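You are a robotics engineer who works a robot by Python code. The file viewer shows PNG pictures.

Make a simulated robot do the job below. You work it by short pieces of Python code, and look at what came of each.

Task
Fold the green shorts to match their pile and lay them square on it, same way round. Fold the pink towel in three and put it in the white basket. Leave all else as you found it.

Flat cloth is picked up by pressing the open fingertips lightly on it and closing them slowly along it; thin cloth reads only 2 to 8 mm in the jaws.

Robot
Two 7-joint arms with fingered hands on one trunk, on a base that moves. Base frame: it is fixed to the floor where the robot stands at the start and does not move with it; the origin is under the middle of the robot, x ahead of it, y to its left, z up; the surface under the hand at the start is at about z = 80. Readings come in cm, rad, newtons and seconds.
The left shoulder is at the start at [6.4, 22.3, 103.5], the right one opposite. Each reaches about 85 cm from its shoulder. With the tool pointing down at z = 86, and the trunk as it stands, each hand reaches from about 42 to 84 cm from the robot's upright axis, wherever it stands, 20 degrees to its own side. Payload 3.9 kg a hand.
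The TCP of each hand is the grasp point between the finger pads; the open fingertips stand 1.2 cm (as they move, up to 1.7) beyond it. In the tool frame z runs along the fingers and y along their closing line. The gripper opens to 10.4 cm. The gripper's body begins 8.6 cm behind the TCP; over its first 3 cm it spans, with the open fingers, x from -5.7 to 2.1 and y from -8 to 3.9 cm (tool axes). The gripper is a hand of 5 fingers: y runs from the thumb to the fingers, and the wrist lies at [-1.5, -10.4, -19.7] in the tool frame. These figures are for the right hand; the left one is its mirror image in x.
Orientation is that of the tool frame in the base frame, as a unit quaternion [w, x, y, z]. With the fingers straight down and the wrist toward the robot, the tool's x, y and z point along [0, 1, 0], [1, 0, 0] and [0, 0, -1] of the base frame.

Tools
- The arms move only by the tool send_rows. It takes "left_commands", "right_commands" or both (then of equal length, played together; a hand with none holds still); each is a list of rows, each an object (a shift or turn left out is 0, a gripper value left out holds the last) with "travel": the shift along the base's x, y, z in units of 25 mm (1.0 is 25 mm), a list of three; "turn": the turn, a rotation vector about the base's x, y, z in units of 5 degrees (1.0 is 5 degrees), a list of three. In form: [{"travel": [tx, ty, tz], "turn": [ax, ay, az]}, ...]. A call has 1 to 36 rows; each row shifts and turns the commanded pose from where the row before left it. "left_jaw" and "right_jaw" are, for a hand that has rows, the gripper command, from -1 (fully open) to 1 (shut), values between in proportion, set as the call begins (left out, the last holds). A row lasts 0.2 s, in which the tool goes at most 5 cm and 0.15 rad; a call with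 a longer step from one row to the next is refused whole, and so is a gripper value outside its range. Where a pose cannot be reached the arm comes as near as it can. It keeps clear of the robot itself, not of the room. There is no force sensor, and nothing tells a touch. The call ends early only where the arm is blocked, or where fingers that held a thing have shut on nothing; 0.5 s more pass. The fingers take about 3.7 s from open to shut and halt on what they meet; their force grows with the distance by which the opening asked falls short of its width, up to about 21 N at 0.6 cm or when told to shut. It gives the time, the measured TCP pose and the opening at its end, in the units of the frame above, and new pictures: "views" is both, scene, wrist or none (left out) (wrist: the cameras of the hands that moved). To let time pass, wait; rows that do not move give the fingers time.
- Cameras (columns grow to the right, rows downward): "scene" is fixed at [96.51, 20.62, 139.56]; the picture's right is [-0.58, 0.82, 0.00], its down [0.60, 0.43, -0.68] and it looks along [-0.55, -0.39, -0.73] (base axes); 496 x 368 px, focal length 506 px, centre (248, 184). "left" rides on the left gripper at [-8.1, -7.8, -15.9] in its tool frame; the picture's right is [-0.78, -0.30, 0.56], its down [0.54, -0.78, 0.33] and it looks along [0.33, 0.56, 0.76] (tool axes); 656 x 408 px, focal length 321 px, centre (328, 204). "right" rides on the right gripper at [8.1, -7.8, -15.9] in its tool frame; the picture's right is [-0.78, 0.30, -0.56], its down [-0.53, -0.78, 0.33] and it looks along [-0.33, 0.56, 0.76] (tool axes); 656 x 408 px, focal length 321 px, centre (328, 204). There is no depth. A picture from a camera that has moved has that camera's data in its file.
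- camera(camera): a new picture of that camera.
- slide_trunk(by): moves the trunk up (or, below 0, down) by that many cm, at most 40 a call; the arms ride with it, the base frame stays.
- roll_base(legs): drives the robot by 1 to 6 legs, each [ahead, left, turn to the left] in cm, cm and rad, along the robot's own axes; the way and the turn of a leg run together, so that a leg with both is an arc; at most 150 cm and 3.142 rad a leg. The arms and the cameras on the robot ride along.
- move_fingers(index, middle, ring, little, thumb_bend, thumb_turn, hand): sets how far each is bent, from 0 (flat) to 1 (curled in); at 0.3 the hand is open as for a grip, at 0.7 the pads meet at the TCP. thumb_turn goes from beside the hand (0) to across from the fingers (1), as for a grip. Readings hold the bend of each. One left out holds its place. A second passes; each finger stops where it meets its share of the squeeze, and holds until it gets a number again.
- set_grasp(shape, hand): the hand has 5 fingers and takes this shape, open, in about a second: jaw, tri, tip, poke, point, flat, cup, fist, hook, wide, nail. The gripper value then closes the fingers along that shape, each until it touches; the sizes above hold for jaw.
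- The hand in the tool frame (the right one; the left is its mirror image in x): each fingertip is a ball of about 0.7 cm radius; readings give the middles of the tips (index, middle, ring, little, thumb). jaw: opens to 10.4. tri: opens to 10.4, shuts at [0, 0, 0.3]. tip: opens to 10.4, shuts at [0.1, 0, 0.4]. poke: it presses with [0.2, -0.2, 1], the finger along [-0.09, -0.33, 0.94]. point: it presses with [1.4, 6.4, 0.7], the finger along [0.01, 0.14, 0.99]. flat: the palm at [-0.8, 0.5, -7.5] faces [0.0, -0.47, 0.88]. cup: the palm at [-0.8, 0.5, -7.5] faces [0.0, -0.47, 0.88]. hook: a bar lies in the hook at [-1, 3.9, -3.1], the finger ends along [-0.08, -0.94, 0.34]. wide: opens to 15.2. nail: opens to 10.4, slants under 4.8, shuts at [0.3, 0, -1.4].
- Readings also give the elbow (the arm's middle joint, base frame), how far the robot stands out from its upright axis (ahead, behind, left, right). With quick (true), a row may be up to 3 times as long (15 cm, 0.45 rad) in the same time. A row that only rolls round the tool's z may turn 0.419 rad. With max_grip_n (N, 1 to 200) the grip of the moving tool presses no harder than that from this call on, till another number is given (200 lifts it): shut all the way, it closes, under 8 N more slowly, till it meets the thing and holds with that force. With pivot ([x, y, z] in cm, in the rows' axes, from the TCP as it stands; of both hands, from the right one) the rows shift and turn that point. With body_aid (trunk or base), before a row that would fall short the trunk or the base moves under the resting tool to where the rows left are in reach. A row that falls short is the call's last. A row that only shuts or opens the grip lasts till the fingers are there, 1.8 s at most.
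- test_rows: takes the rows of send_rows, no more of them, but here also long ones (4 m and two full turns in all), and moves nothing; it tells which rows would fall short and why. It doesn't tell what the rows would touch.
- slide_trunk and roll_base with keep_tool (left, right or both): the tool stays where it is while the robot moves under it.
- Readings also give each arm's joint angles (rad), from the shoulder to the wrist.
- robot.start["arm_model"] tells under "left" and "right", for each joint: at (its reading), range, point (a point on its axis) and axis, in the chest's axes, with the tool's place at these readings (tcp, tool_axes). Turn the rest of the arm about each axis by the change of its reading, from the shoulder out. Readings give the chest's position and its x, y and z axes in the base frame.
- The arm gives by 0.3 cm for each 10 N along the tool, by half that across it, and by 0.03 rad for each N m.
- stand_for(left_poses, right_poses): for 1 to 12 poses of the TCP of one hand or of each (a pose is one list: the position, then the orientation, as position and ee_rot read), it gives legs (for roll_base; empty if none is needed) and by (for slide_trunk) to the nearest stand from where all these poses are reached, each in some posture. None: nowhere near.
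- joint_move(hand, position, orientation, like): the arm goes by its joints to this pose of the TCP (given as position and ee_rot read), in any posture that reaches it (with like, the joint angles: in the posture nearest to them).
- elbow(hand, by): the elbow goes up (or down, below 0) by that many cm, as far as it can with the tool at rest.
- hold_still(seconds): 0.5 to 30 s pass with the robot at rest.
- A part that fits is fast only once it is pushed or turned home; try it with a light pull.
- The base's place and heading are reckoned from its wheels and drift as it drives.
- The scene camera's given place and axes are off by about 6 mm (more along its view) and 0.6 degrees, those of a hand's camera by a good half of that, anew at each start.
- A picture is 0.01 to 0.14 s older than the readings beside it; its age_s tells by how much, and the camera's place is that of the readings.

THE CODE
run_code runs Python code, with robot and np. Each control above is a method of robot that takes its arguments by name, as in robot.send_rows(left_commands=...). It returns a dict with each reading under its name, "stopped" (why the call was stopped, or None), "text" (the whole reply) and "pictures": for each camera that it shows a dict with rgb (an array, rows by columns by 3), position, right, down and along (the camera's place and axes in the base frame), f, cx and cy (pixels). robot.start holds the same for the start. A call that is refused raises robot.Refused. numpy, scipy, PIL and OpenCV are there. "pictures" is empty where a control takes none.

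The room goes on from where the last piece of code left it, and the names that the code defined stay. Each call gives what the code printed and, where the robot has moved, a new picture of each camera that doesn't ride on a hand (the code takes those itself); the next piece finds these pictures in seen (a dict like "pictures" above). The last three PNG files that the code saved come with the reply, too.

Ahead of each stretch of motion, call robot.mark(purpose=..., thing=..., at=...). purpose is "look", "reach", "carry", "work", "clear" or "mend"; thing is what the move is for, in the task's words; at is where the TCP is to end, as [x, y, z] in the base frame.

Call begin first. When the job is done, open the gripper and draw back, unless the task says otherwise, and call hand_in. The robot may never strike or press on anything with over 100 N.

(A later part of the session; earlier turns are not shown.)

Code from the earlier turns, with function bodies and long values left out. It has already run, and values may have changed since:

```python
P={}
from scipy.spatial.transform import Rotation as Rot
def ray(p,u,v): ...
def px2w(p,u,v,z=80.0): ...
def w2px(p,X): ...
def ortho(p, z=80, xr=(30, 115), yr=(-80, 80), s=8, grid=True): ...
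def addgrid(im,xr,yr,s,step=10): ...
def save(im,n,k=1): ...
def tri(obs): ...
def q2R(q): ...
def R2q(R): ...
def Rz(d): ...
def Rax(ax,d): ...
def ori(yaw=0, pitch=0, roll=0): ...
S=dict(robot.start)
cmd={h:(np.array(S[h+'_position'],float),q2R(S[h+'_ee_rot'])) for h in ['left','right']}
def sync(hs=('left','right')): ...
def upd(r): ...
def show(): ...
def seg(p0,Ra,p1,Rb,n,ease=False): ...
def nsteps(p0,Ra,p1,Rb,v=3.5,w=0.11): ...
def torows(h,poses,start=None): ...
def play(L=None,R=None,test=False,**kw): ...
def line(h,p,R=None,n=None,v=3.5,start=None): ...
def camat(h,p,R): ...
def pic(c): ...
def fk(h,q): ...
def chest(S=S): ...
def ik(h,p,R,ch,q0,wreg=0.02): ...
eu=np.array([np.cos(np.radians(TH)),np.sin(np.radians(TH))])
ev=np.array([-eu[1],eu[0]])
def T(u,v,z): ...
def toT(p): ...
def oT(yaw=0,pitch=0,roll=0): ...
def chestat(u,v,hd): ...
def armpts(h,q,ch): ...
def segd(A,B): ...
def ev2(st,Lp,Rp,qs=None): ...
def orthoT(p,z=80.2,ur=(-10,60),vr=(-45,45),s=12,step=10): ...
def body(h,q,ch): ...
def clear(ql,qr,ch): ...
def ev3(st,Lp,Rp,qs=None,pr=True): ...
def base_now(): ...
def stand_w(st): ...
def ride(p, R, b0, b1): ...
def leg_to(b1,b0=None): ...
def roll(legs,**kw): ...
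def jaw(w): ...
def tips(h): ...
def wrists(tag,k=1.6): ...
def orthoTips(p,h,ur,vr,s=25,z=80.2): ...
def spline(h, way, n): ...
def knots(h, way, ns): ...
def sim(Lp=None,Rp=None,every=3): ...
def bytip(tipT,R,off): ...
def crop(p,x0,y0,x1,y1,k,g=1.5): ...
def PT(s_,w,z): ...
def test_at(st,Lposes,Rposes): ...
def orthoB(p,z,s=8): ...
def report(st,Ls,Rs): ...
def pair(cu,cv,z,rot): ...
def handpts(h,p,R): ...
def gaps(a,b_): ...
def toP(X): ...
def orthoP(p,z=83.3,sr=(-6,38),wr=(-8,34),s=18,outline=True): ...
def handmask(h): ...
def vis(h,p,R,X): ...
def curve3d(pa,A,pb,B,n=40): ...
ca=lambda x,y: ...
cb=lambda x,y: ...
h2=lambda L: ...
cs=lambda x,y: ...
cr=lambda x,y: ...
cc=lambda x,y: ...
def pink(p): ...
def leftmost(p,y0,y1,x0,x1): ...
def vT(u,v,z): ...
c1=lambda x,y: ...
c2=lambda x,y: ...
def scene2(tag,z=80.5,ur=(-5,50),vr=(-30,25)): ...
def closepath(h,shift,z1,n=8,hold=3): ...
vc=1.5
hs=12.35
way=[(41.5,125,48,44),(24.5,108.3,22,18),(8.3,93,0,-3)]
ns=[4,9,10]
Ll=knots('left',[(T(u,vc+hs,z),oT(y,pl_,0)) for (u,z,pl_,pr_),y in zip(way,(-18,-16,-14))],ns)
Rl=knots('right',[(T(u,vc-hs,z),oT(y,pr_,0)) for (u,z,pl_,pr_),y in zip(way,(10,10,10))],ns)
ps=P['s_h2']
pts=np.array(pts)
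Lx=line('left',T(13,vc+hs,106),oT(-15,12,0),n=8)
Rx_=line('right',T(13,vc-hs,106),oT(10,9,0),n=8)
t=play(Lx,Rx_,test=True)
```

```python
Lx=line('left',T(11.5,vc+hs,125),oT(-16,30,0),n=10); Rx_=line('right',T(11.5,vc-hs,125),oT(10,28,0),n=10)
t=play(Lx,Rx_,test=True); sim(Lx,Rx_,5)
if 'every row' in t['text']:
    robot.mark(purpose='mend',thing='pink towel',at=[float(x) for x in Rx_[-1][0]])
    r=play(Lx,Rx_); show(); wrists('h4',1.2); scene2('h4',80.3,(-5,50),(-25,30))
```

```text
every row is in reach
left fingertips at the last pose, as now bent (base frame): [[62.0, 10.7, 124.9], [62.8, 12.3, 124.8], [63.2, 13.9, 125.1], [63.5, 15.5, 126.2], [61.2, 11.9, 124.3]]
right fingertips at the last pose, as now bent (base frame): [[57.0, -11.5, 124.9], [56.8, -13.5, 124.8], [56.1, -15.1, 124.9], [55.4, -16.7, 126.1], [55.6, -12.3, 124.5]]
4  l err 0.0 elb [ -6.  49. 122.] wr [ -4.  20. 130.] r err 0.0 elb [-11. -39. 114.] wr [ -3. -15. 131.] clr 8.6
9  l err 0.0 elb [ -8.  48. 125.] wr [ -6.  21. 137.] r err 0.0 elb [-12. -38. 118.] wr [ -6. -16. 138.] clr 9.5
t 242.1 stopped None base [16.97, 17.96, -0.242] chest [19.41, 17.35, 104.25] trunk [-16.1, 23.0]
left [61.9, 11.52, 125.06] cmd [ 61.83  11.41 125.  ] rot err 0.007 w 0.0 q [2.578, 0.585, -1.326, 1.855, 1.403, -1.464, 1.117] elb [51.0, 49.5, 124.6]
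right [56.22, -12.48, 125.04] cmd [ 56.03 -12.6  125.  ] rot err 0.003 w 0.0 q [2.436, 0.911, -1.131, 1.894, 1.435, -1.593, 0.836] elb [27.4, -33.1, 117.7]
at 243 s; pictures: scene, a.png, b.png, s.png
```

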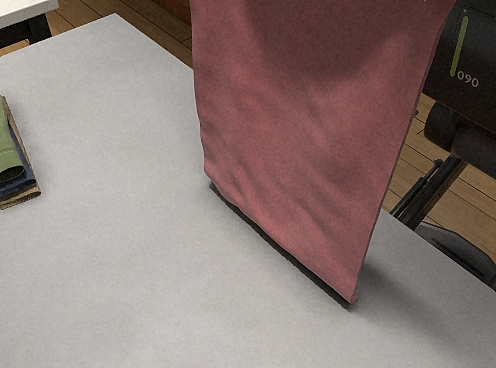

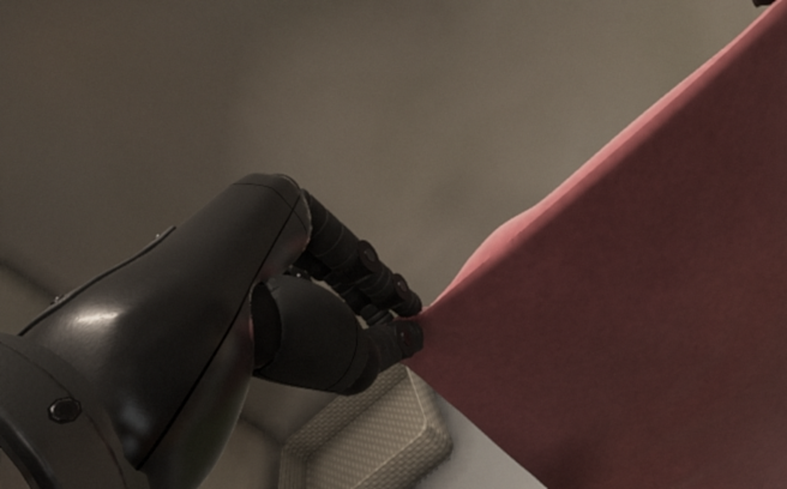

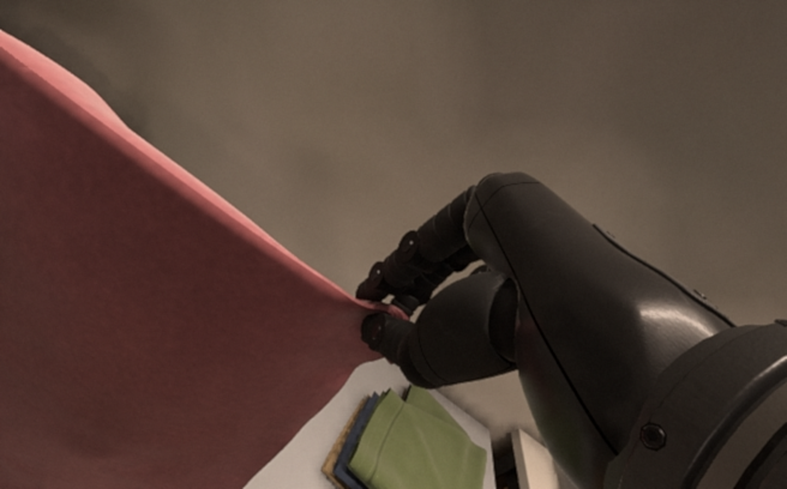

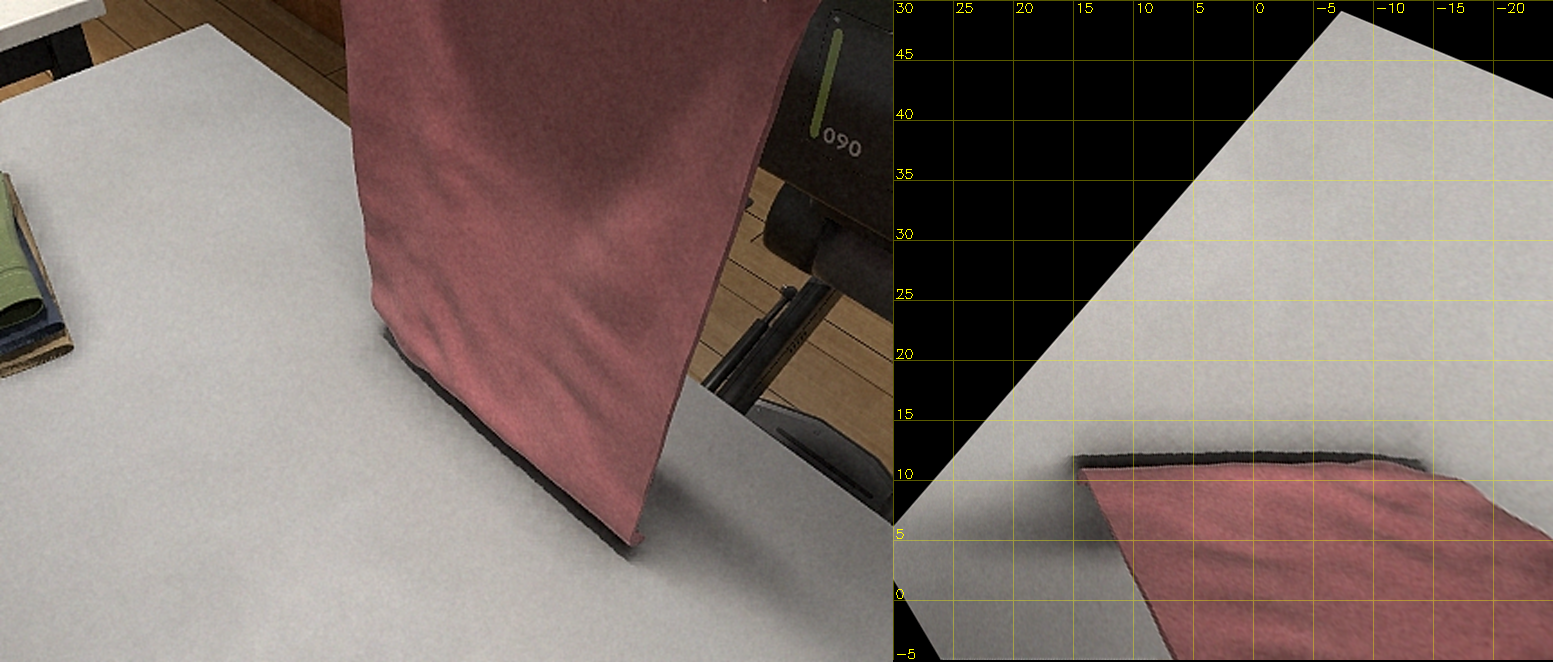

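```python
Lx=line('left',T(43.5,vc+hs,93.5),oT(-14,16,0),n=20); Rx_=line('right',T(43.5,vc-hs,93.5),oT(10,14,0),n=20)
t=play(Lx,Rx_,test=True); sim(Lx,Rx_,5)
if 'every row' in t['text']:
    robot.mark(purpose='work',thing='pink towel',at=[float(x) for x in Rx_[-1][0]])
    r=play(Lx,Rx_); show(); wrists('h5',1.2); scene2('h5',80.3,(-5,50),(-25,30))
```

```text
every row is in reach
left fingertips at the last pose, as now bent (base frame): [[93.1, 3.2, 93.3], [93.8, 4.9, 93.3], [94.3, 6.4, 93.6], [94.8, 7.9, 94.8], [92.1, 4.4, 93.0]]
right fingertips at the last pose, as now bent (base frame): [[88.2, -19.0, 93.2], [87.9, -21.0, 93.2], [87.2, -22.7, 93.5], [86.8, -24.2, 94.8], [86.6, -19.8, 93.2]]
4  l err 0.0 elb [ -5.  48. 121.] wr [  1.  20. 131.] r err 0.0 elb [-10. -38. 115.] wr [  1. -15. 132.] clr 9.2
9  l err 0.0 elb [ -1.  47. 117.] wr [ 11.  20. 123.] r err 0.0 elb [ -6. -36. 111.] wr [ 11. -15. 124.] clr 8.7
14  l err 0.0 elb [  3.  43. 112.] wr [ 22.  19. 115.] r err 0.0 elb [ -2. -32. 108.] wr [ 22. -15. 116.] clr 8.1
19  l err 0.0 elb [  5.  37. 108.] wr [ 29.  19. 110.] r err 0.0 elb [  2. -27. 105.] wr [ 29. -15. 110.] clr 7.8
t 249.4 stopped None base [16.97, 17.96, -0.242] chest [19.67, 17.28, 104.31] trunk [-16.1, 23.0]
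left [93.02, 4.02, 93.6] cmd [92.94  3.88 93.5 ] rot err 0.002 w 0.0 q [1.901, 0.255, -1.634, 0.984, 1.162, -0.834, 0.693] elb [61.0, 36.5, 108.1]
right [87.38, -19.94, 93.62] cmd [ 87.13 -20.12  93.5 ] rot err 0.005 w 0.0 q [1.808, 0.518, -1.421, 1.037, 1.18, -0.902, 0.429] elb [42.7, -26.4, 105.4]
at 250 s; pictures: scene, a.png, b.png, s.png
```

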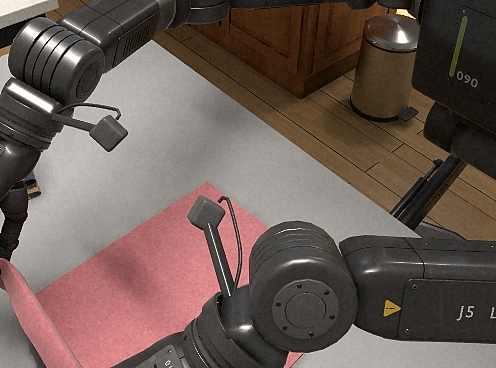

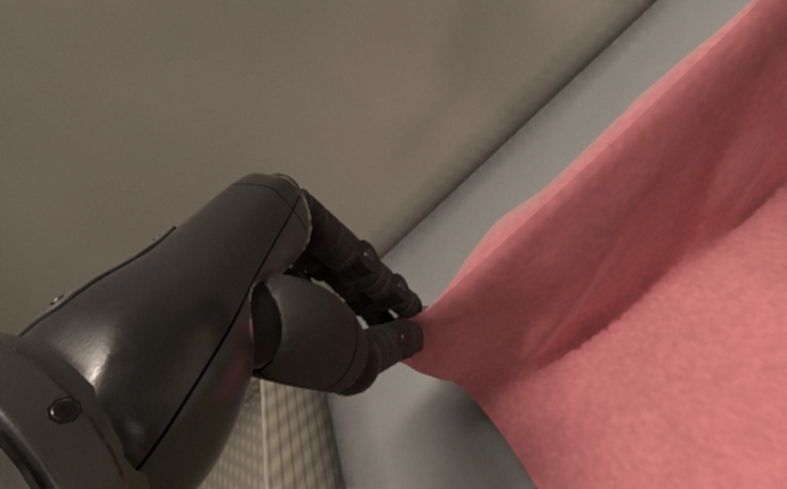

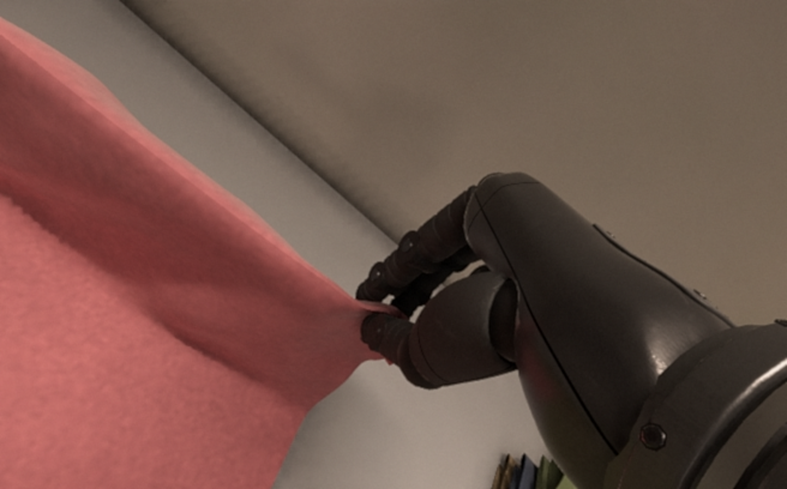

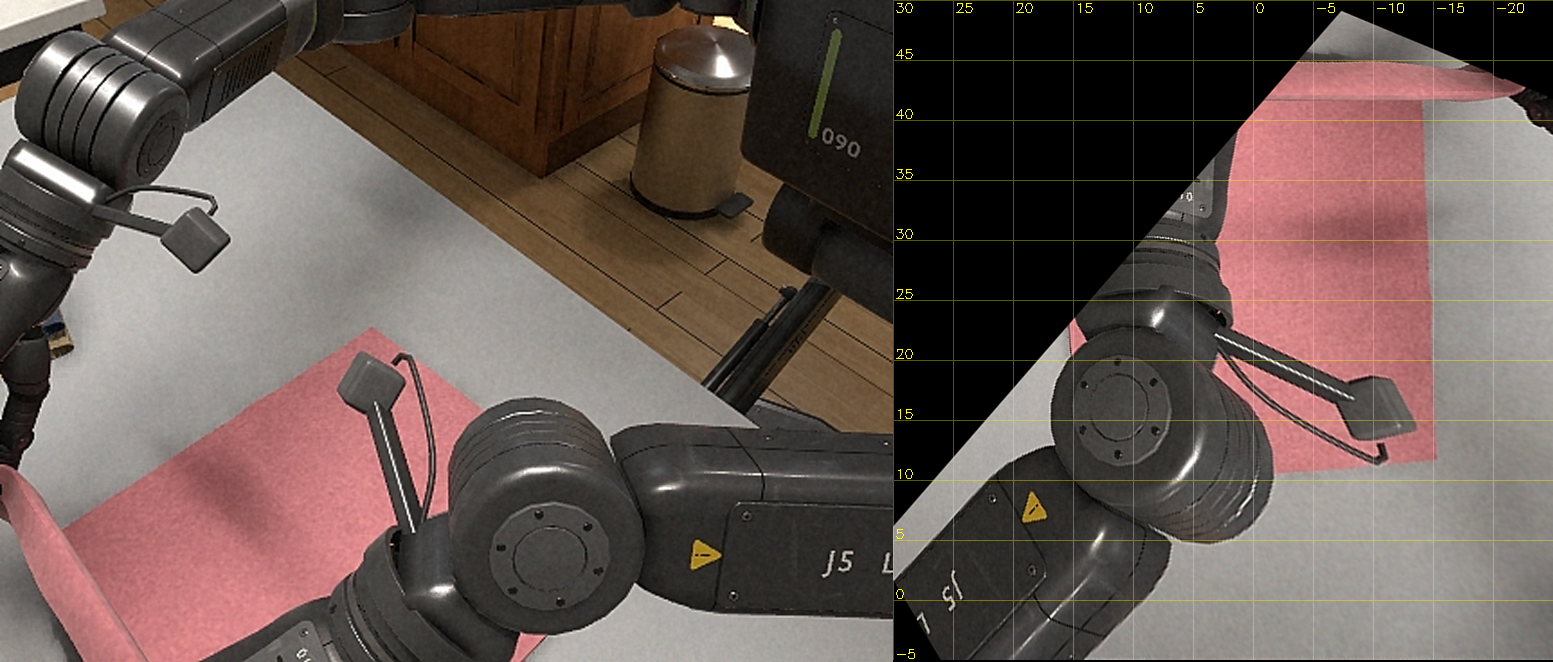

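```python
Lx=line('left',T(32.2,13.4,82.5),oT(-8,12,0),n=12); Rx_=line('right',T(33.8,-11.3,82.5),oT(12,12,0),n=12)
t=play(Lx,Rx_,test=True); sim(Lx,Rx_,4)
if 'every row' in t['text']:
    robot.mark(purpose='work',thing='pink towel',at=[float(x) for x in Rx_[-1][0]])
    r=play(Lx,Rx_); show(); wrists('h6',1.4); scene2('h6',80.6,(-5,50),(-25,30))
```

```text
every row is in reach
left fingertips at the last pose, as now bent (base frame): [[82.1, 5.5, 82.3], [82.6, 7.2, 82.3], [82.9, 8.8, 82.6], [83.4, 10.2, 83.8], [81.0, 6.5, 82.1]]
right fingertips at the last pose, as now bent (base frame): [[78.5, -17.2, 82.2], [78.3, -19.2, 82.2], [77.7, -20.9, 82.5], [77.5, -22.4, 83.8], [77.0, -18.0, 82.2]]
3  l err 0.0 elb [  5.  40. 107.] wr [ 26.  18. 107.] r err 0.0 elb [  0. -30. 104.] wr [ 26. -15. 107.] clr 7.4
7  l err 0.0 elb [  4.  42. 105.] wr [ 21.  18. 103.] r err 0.0 elb [ -2. -33. 102.] wr [ 23. -16. 103.] clr 6.9
11  l err 0.0 elb [  4.  43. 104.] wr [ 18.  17. 100.] r err 0.0 elb [ -3. -35. 100.] wr [ 20. -16. 100.] clr 6.6
t 252.8 stopped None base [16.97, 17.96, -0.242] chest [19.64, 17.27, 104.17] trunk [-16.1, 23.0]
left [81.95, 6.24, 82.65] cmd [81.85  6.1  82.5 ] rot err 0.004 w 0.0 q [1.822, 0.421, -1.765, 1.559, 0.799, -1.028, 1.304] elb [61.1, 41.9, 105.0]
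right [77.79, -18.13, 82.6] cmd [ 77.6  -18.28  82.5 ] rot err 0.003 w 0.0 q [1.651, 0.794, -1.52, 1.56, 0.937, -0.848, 0.768] elb [36.0, -32.4, 101.0]
at 253 s; pictures: scene, a.png, b.png, s.png
```

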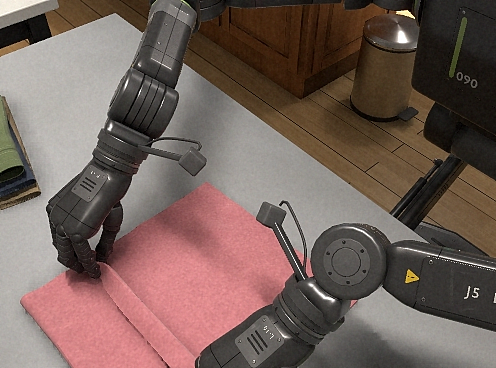

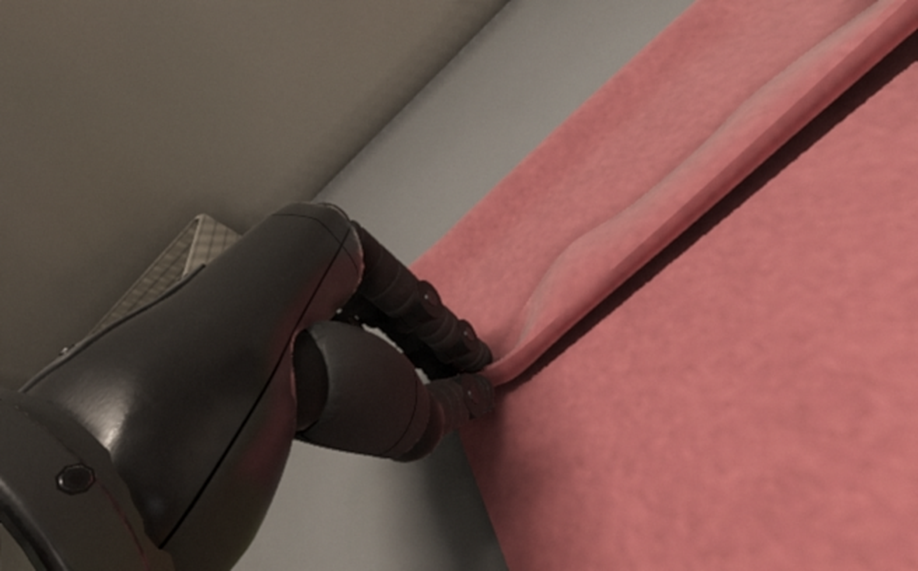

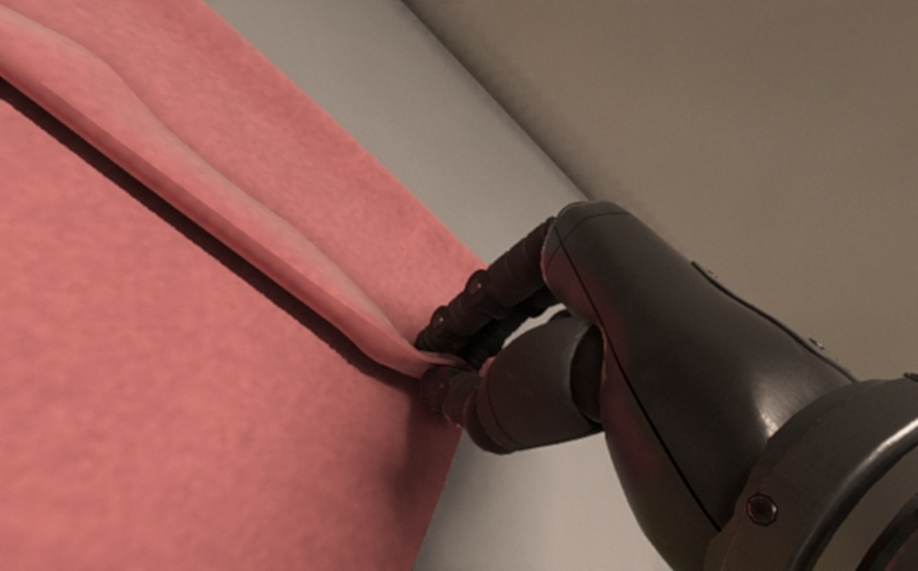

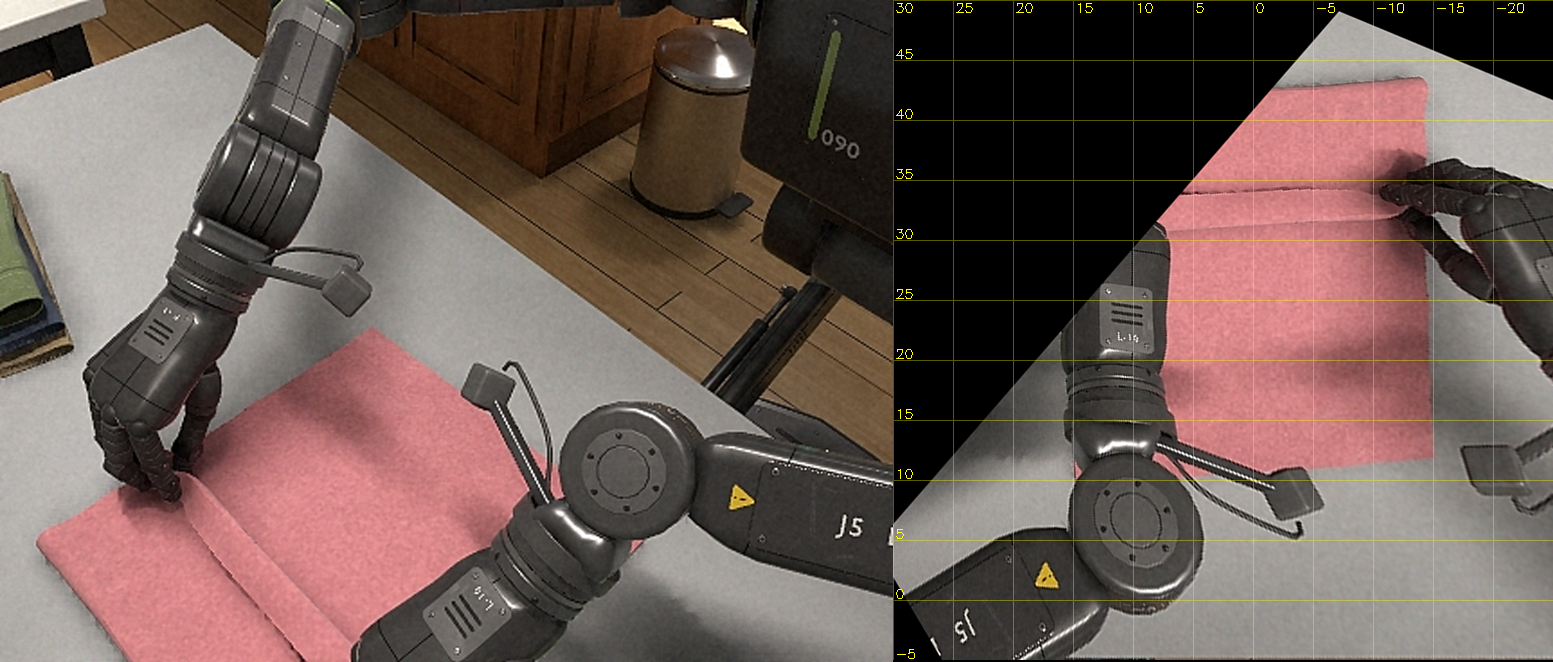

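```python
def tip_path(h,du,z1,o1,n,w0,w1,rate=0.56,finger=1,dv=0):
    # moves the finger-side (finger=1) or thumb (finger=-1) contact point while the jaw goes from w0 to w1
    from scipy.spatial.transform import Slerp
    p0,R0=cmd[h]; zt=0.42 if finger>0 else 0.28
    off=lambda w: np.array([0,finger*(0.72+w/2),zt])
    X0=p0+R0@off(w0); X1=X0+np.r_[du*eu+dv*ev,0]; X1[2]=z1
    sl=Slerp([0,1],Rot.from_matrix([R0,o1])); out=[]
    for i in range(1,n+1):
        s=i/n; R=sl(s).as_matrix(); w=w0+np.sign(w1-w0)*min(abs(w1-w0),rate*i)
        out.append((X0+(X1-X0)*s-R@off(w),R))
    return out
Lx=tip_path('left',-0.8,81.95,oT(-6,-6,0),8,0,4.4); Rx_=tip_path('right',-0.8,81.95,oT(12,-6,0),8,0,4.4)
t=play(Lx,Rx_,test=True); sim(Lx,Rx_,4)
if 'every row' in t['text']:
    robot.mark(purpose='clear',thing='pink towel',at=[float(x) for x in Rx_[-1][0]])
    r=play(Lx,Rx_,left_jaw=jaw(4.4),right_jaw=jaw(4.4)); show(); wrists('h7',1.4); scene2('h7',80.6,(-5,50),(-25,30)); print(tips('left'),tips('right'))
```

```text
every row is in reach
left fingertips at the last pose, as now bent (base frame): [[79.2, 6.4, 82.4], [79.7, 8.1, 82.4], [80.1, 9.6, 82.8], [80.8, 11.0, 84.0], [78.1, 7.4, 82.6]]
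right fingertips at the last pose, as now bent (base frame): [[75.5, -16.9, 82.2], [75.4, -18.9, 82.2], [74.9, -20.6, 82.6], [75.0, -22.2, 83.9], [74.1, -17.8, 82.6]]
3  l err 0.0 elb [  4.  42. 105.] wr [ 20.  16. 102.] r err 0.0 elb [ -2. -34. 102.] wr [ 21. -15. 102.] clr 6.0
7  l err 0.0 elb [  4.  41. 106.] wr [ 21.  16. 103.] r err 0.0 elb [ -1. -33. 103.] wr [ 23. -15. 103.] clr 5.3
t 254.9 stopped None base [16.97, 17.96, -0.242] chest [19.68, 17.26, 104.13] trunk [-16.1, 23.0]
left [79.16, 7.07, 82.79] cmd [79.11  6.96 82.67] rot err 0.004 w 4.42 q [1.868, 0.356, -1.724, 1.414, 1.216, -1.175, 1.063] elb [61.2, 39.8, 106.5]
right [74.93, -17.86, 82.76] cmd [ 74.75 -18.04  82.67] rot err 0.004 w 4.42 q [1.733, 0.71, -1.52, 1.422, 1.267, -1.124, 0.553] elb [38.3, -30.8, 102.8]
[[32.19 12.77 82.09]
 [32.22 14.47 82.08]
 [32.53 16.1  82.45]
 [33.1  17.64 83.74]
 [26.36 13.98 82.77]] [[ 33.74 -10.33  82.05]
 [ 34.08 -11.97  82.06]
 [ 34.49 -13.59  82.44]
 [ 35.16 -15.05  83.61]
 [ 28.11 -12.12  82.77]]
at 255 s; pictures: scene, a.png, b.png, s.png
```

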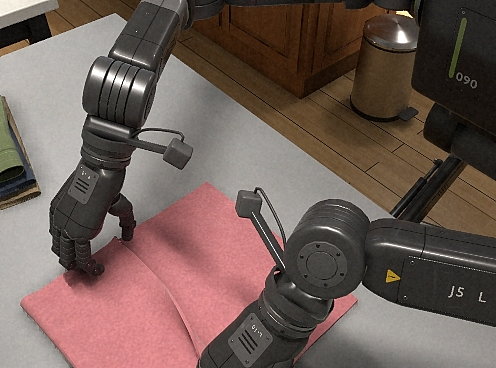

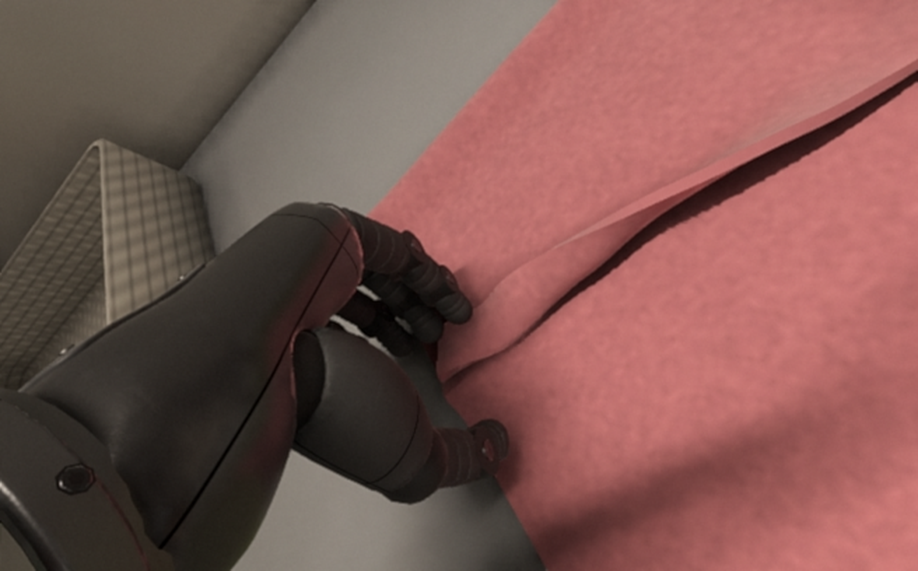

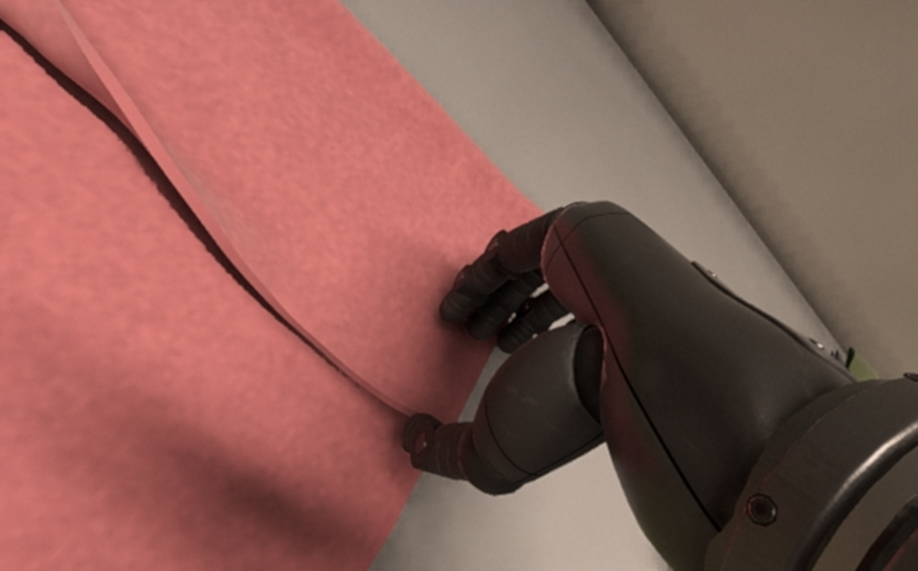

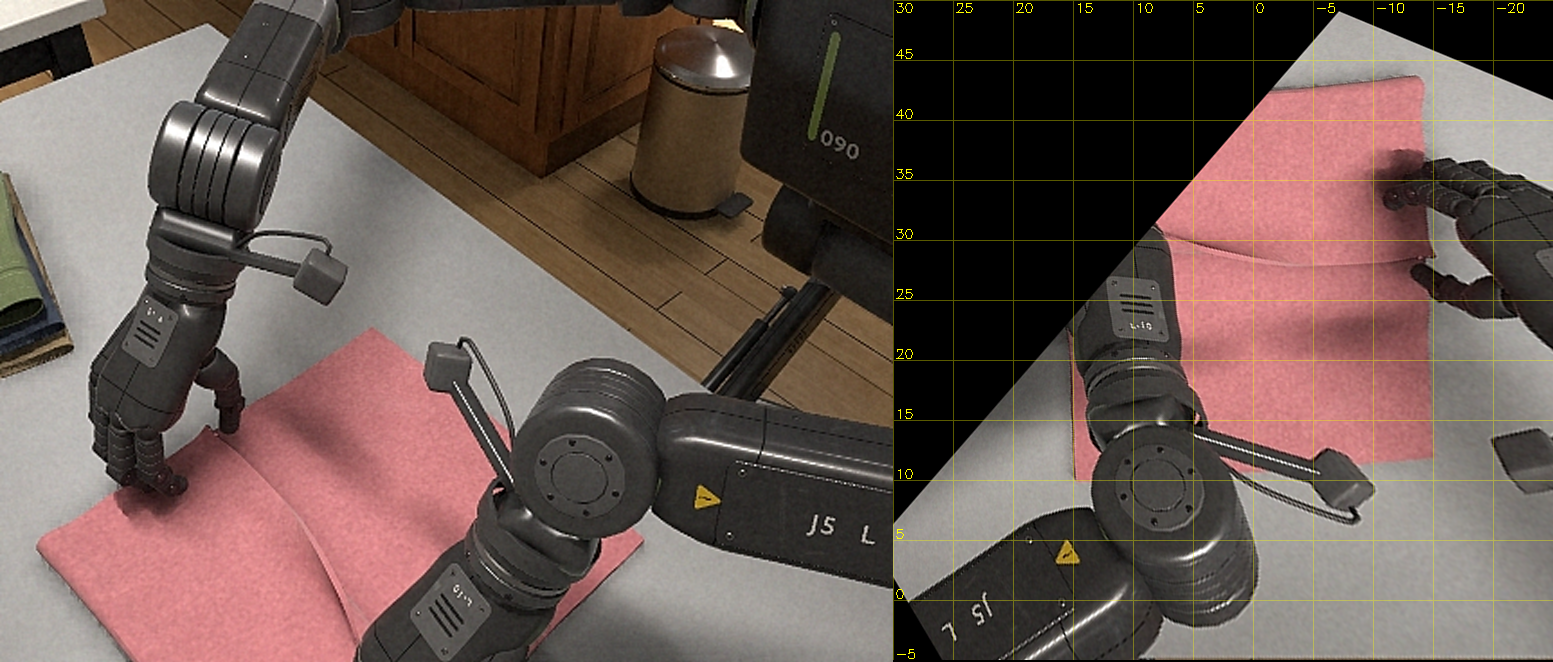

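```python
RL=oT(-6,4,0); RR=oT(12,4,0)
La=knots('left',[(T(26.2,13.7,83.6),oT(-6,-6,0)),(T(21,13.5,87),oT(-6,-2,0)),(T(12.1,13.2,85),RL)],[3,3,6])
Ra=knots('right',[(T(28.2,-12,84.2),oT(12,-6,0)),(T(22.6,-12.1,87),oT(12,-2,0)),(T(13.75,-12.2,85),RR)],[3,3,6])
t=play(La,Ra,test=True); q=sim(La,Ra,4); print({h:np.round(q[h],2) for h in q})
if 'every row' in t['text']:
    robot.mark(purpose='work',thing='pink towel',at=[float(x) for x in Ra[5][0]])
    r=play(La[:6],Ra[:6]); show(); wrists('h8',1.4); scene2('h8',80.6,(-5,50),(-25,30))
```

```text
every row is in reach
left fingertips at the last pose, as now bent (base frame): [[64.9, 9.2, 84.9], [65.5, 10.8, 84.9], [66.0, 12.4, 85.3], [66.7, 13.8, 86.5], [59.6, 11.8, 84.6]]
right fingertips at the last pose, as now bent (base frame): [[61.0, -13.8, 84.9], [61.0, -15.5, 84.9], [60.9, -17.1, 85.3], [61.0, -18.7, 86.5], [55.1, -14.2, 84.5]]
3  l err 0.0 elb [  3.  44. 108.] wr [ 16.  16. 105.] r err 0.0 elb [ -4. -36. 104.] wr [ 18. -15. 106.] clr 5.8
7  l err 0.0 elb [  2.  46. 109.] wr [  8.  16. 107.] r err 0.0 elb [ -9. -40. 104.] wr [  9. -16. 107.] clr 6.0
11  l err 0.0 elb [  2.  46. 108.] wr [  1.  16. 104.] r err 0.0 elb [-13. -42. 103.] wr [  3. -16. 104.] clr 6.2
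{'left': array([ 1.94,  0.5 , -1.73,  2.21,  0.93, -1.47,  1.69]), 'right': array([ 1.72,  1.17, -1.5 ,  2.28,  0.99, -1.17,  1.  ])}
t 256.6 stopped None base [16.97, 17.96, -0.242] chest [19.58, 17.28, 104.15] trunk [-16.1, 23.0]
left [71.14, 8.98, 87.12] cmd [70.99  8.83 87.  ] rot err 0.002 w 4.42 q [1.972, 0.478, -1.705, 1.826, 1.148, -1.312, 1.337] elb [60.3, 43.9, 109.5]
right [66.73, -16.35, 87.07] cmd [ 66.52 -16.42  87.  ] rot err 0.010 w 4.42 q [1.803, 0.935, -1.503, 1.861, 1.201, -1.208, 0.771] elb [32.1, -34.7, 104.5]
at 257 s; pictures: scene, a.png, b.png, s.png
```

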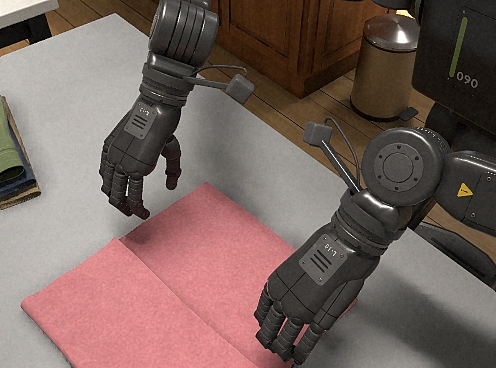

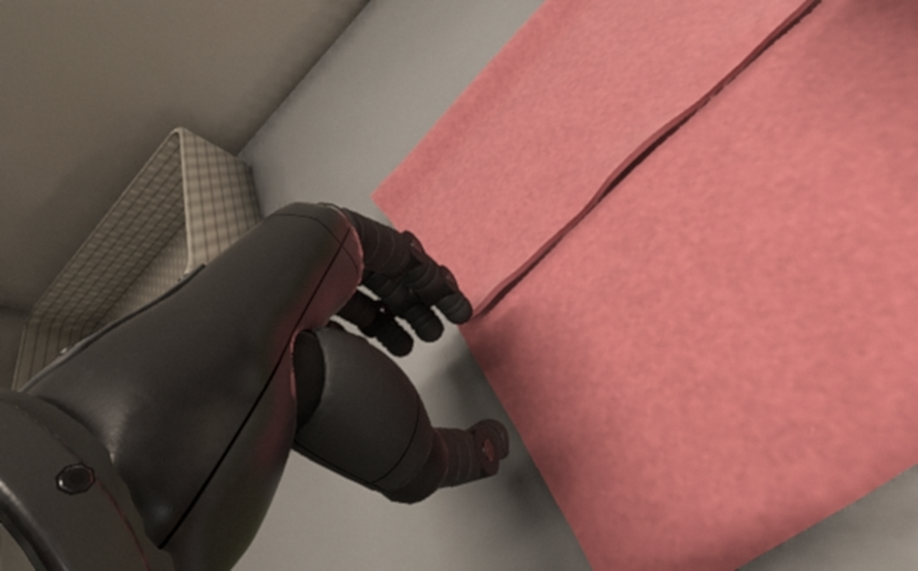

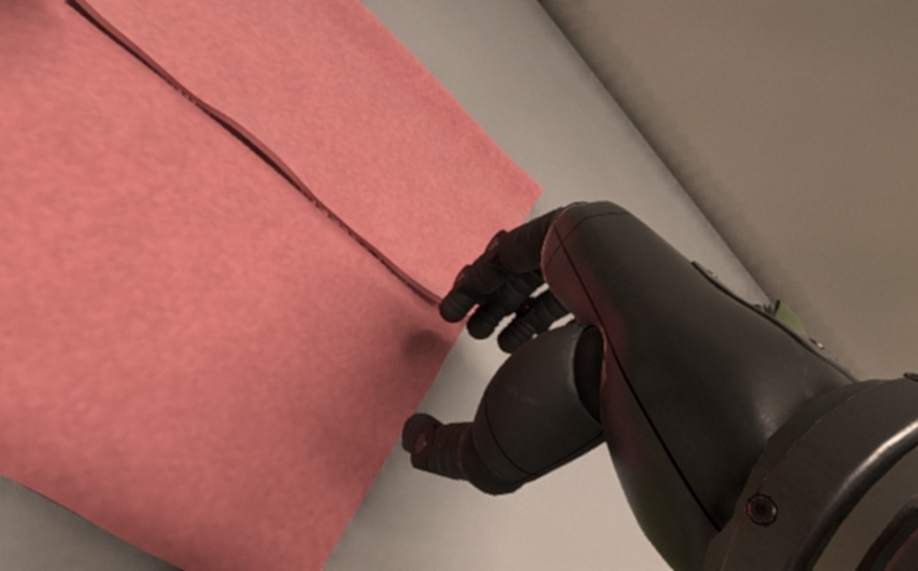

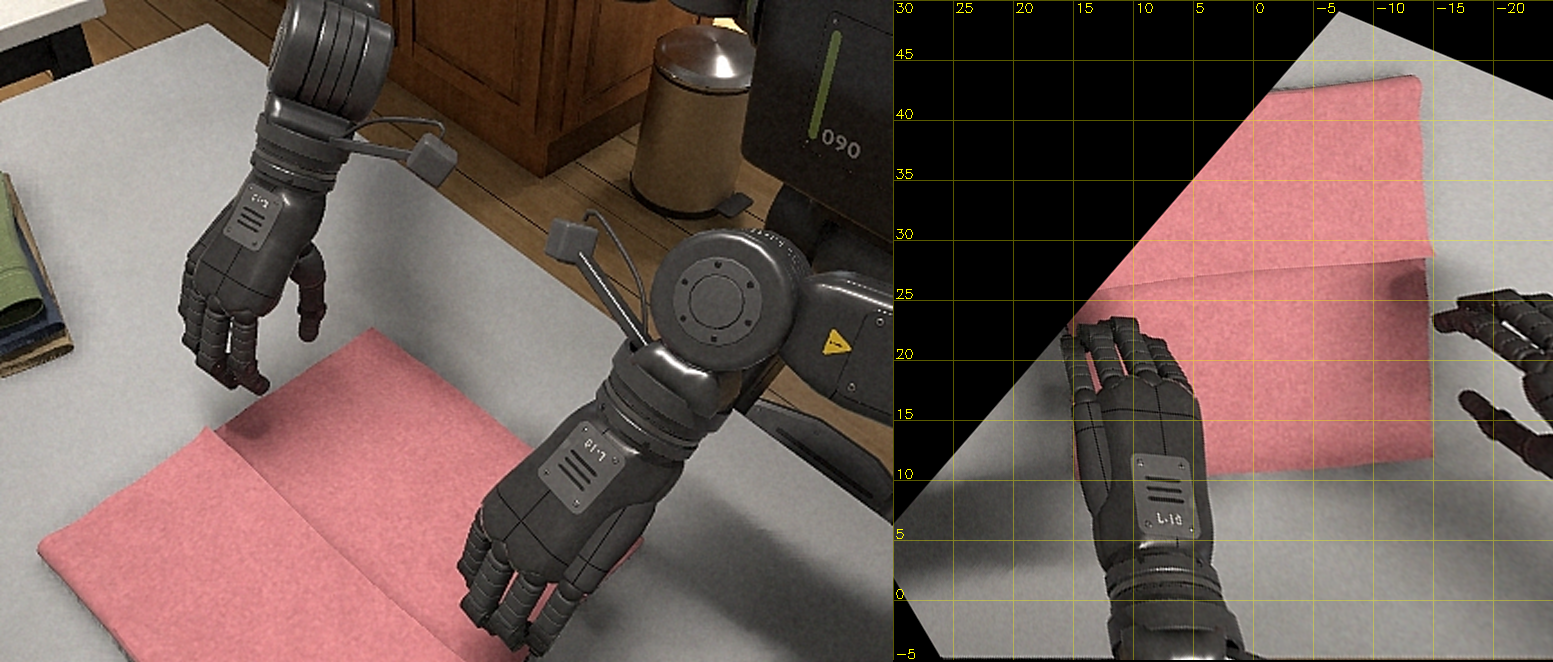

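```python
robot.mark(purpose='reach',thing='pink towel',at=[float(x) for x in T(13.75,-12.2,81)])
r=play(La[6:],Ra[6:]); show(); P['lefth9']=pic('left'); P['righth9']=pic('right')
print(tips('left'),tips('right'))
save(np.hstack([orthoTips(P['lefth9'],'left',(4,26),(-1,21),26,80.3),orthoTips(P['righth9'],'right',(4,26),(-20,2),26,80.3)]),'o.png')
save(np.hstack([orthoT(P['lefth8'],80.8,(5,50),(-22,23),14,5),orthoT(P['righth8'],80.8,(5,50),(-22,23),14,5)]),'a.png')
```

```text
t 258.3 stopped None base [16.97, 17.96, -0.242] chest [19.55, 17.27, 104.1] trunk [-16.1, 23.0]
left [62.34, 10.76, 85.18] cmd [62.26 10.63 85.  ] rot err 0.002 w 4.42 q [1.962, 0.51, -1.744, 2.218, 0.946, -1.461, 1.695] elb [60.2, 44.9, 109.0]
right [58.06, -14.4, 85.08] cmd [ 57.9  -14.44  85.  ] rot err 0.009 w 4.42 q [1.752, 1.162, -1.534, 2.283, 0.984, -1.176, 1.023] elb [25.1, -37.2, 103.4]
[[15.05 12.41 84.99]
 [15.08 14.11 84.96]
 [15.3  15.74 85.4 ]
 [15.65 17.31 86.69]
 [ 9.19 13.59 84.65]] [[ 16.62 -10.93  84.87]
 [ 16.95 -12.57  84.89]
 [ 17.28 -14.21  85.28]
 [ 17.74 -15.71  86.51]
 [ 10.94 -12.71  84.55]]
at 258 s; pictures: scene, o.png, a.png
```

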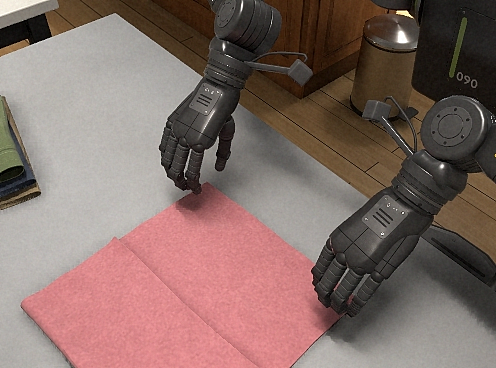

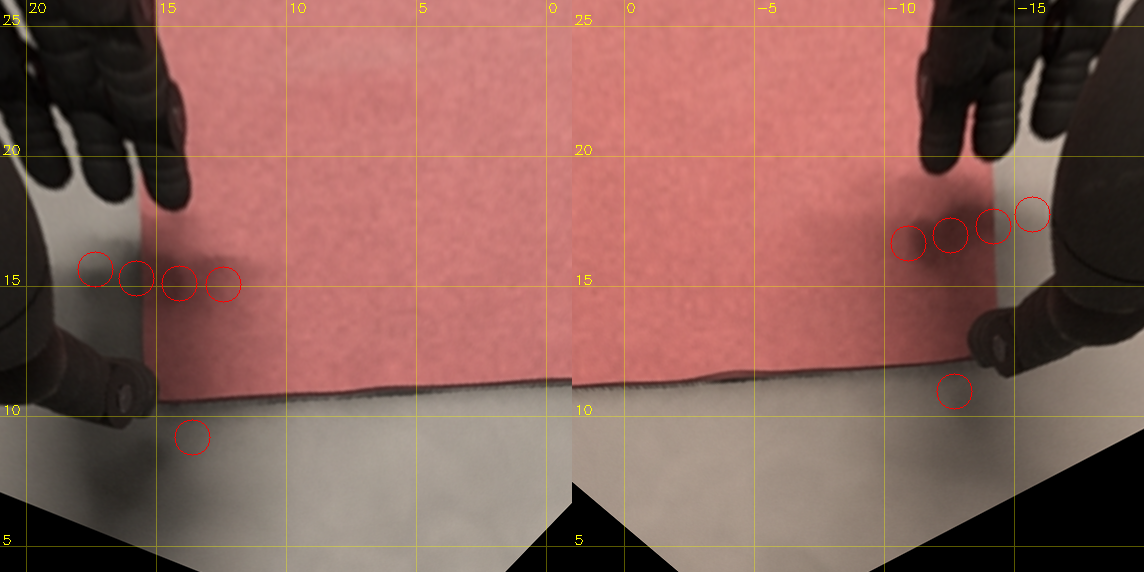

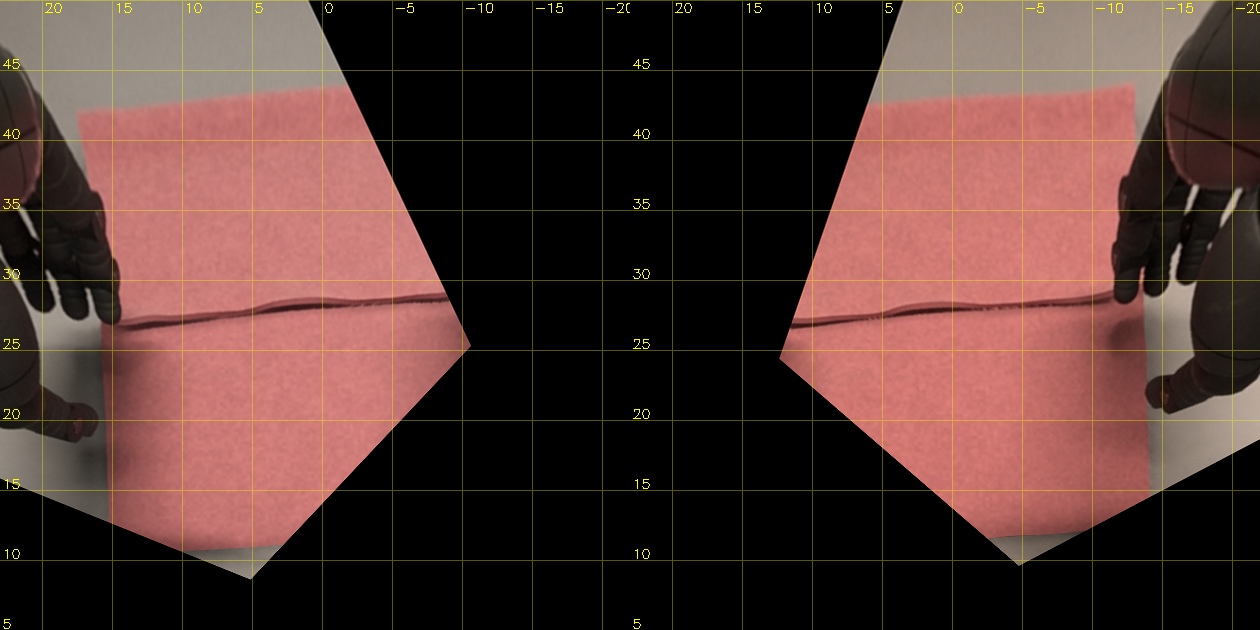

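```python
Ld=line('left',T(12.5,13.1,80.85),RL,n=5); Rd=line('right',T(14.0,-12.2,80.9),RR,n=5)
r=play(Ld,Rd); print(tips('left'),tips('right')); print(S['left_position'][2],S['right_position'][2])
r=play(closepath('left',-2.1,80.95),closepath('right',-2.1,80.95),left_jaw=1,right_jaw=1)
print(tips('left'),tips('right'))
robot.mark(purpose='work',thing='pink towel',at=[float(x) for x in T(39,-10.5,82.8)])
Lu=line('left',cmd['left'][0]+np.r_[3*eu,4.5],RL,n=4); Ru=line('right',cmd['right'][0]+np.r_[3*eu,4.5],RR,n=4)
r=play(Lu,Ru); show(); wrists('i1',1.4); scene2('i1',80.6,(-5,50),(-25,30)); print(tips('left'),tips('right'))
```

```text
[[15.39 12.3  81.2 ]
 [15.41 14.01 81.16]
 [15.63 15.64 81.59]
 [15.99 17.21 82.88]
 [ 9.53 13.49 80.86]] [[ 16.81 -10.78  81.15]
 [ 17.14 -12.42  81.17]
 [ 17.47 -14.06  81.55]
 [ 17.93 -15.56  82.78]
 [ 11.09 -12.52  80.91]]
81.39 81.36
[[14.83 12.44 81.07]
 [15.07 13.96 81.06]
 [14.97 15.77 81.38]
 [15.17 17.16 82.61]
 [13.37 12.98 80.88]] [[ 16.29 -10.94  81.01]
 [ 16.73 -12.5   81.01]
 [ 16.68 -14.27  81.33]
 [ 17.19 -15.79  82.7 ]
 [ 14.74 -11.86  80.89]]
t 263.6 stopped None base [16.97, 17.96, -0.242] chest [19.52, 17.29, 104.29] trunk [-16.1, 23.0]
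left [67.68, 9.18, 85.56] cmd [67.52  9.03 85.45] rot err 0.004 w 0.0 q [1.953, 0.496, -1.751, 2.025, 0.963, -1.353, 1.552] elb [60.3, 44.4, 109.0]
right [63.34, -15.14, 85.57] cmd [ 63.15 -15.26  85.45] rot err 0.007 w 0.0 q [1.754, 1.049, -1.531, 2.086, 1.021, -1.14, 0.941] elb [28.6, -36.1, 103.6]
[[17.9  12.27 85.16]
 [18.16 14.03 85.13]
 [18.02 15.9  85.52]
 [18.22 17.29 86.75]
 [16.47 12.99 85.17]] [[ 19.44 -10.89  85.18]
 [ 19.79 -12.47  85.2 ]
 [ 19.75 -14.24  85.58]
 [ 20.26 -15.76  86.89]
 [ 17.94 -11.73  85.11]]
at 264 s; pictures: scene, a.png, b.png, s.png
```

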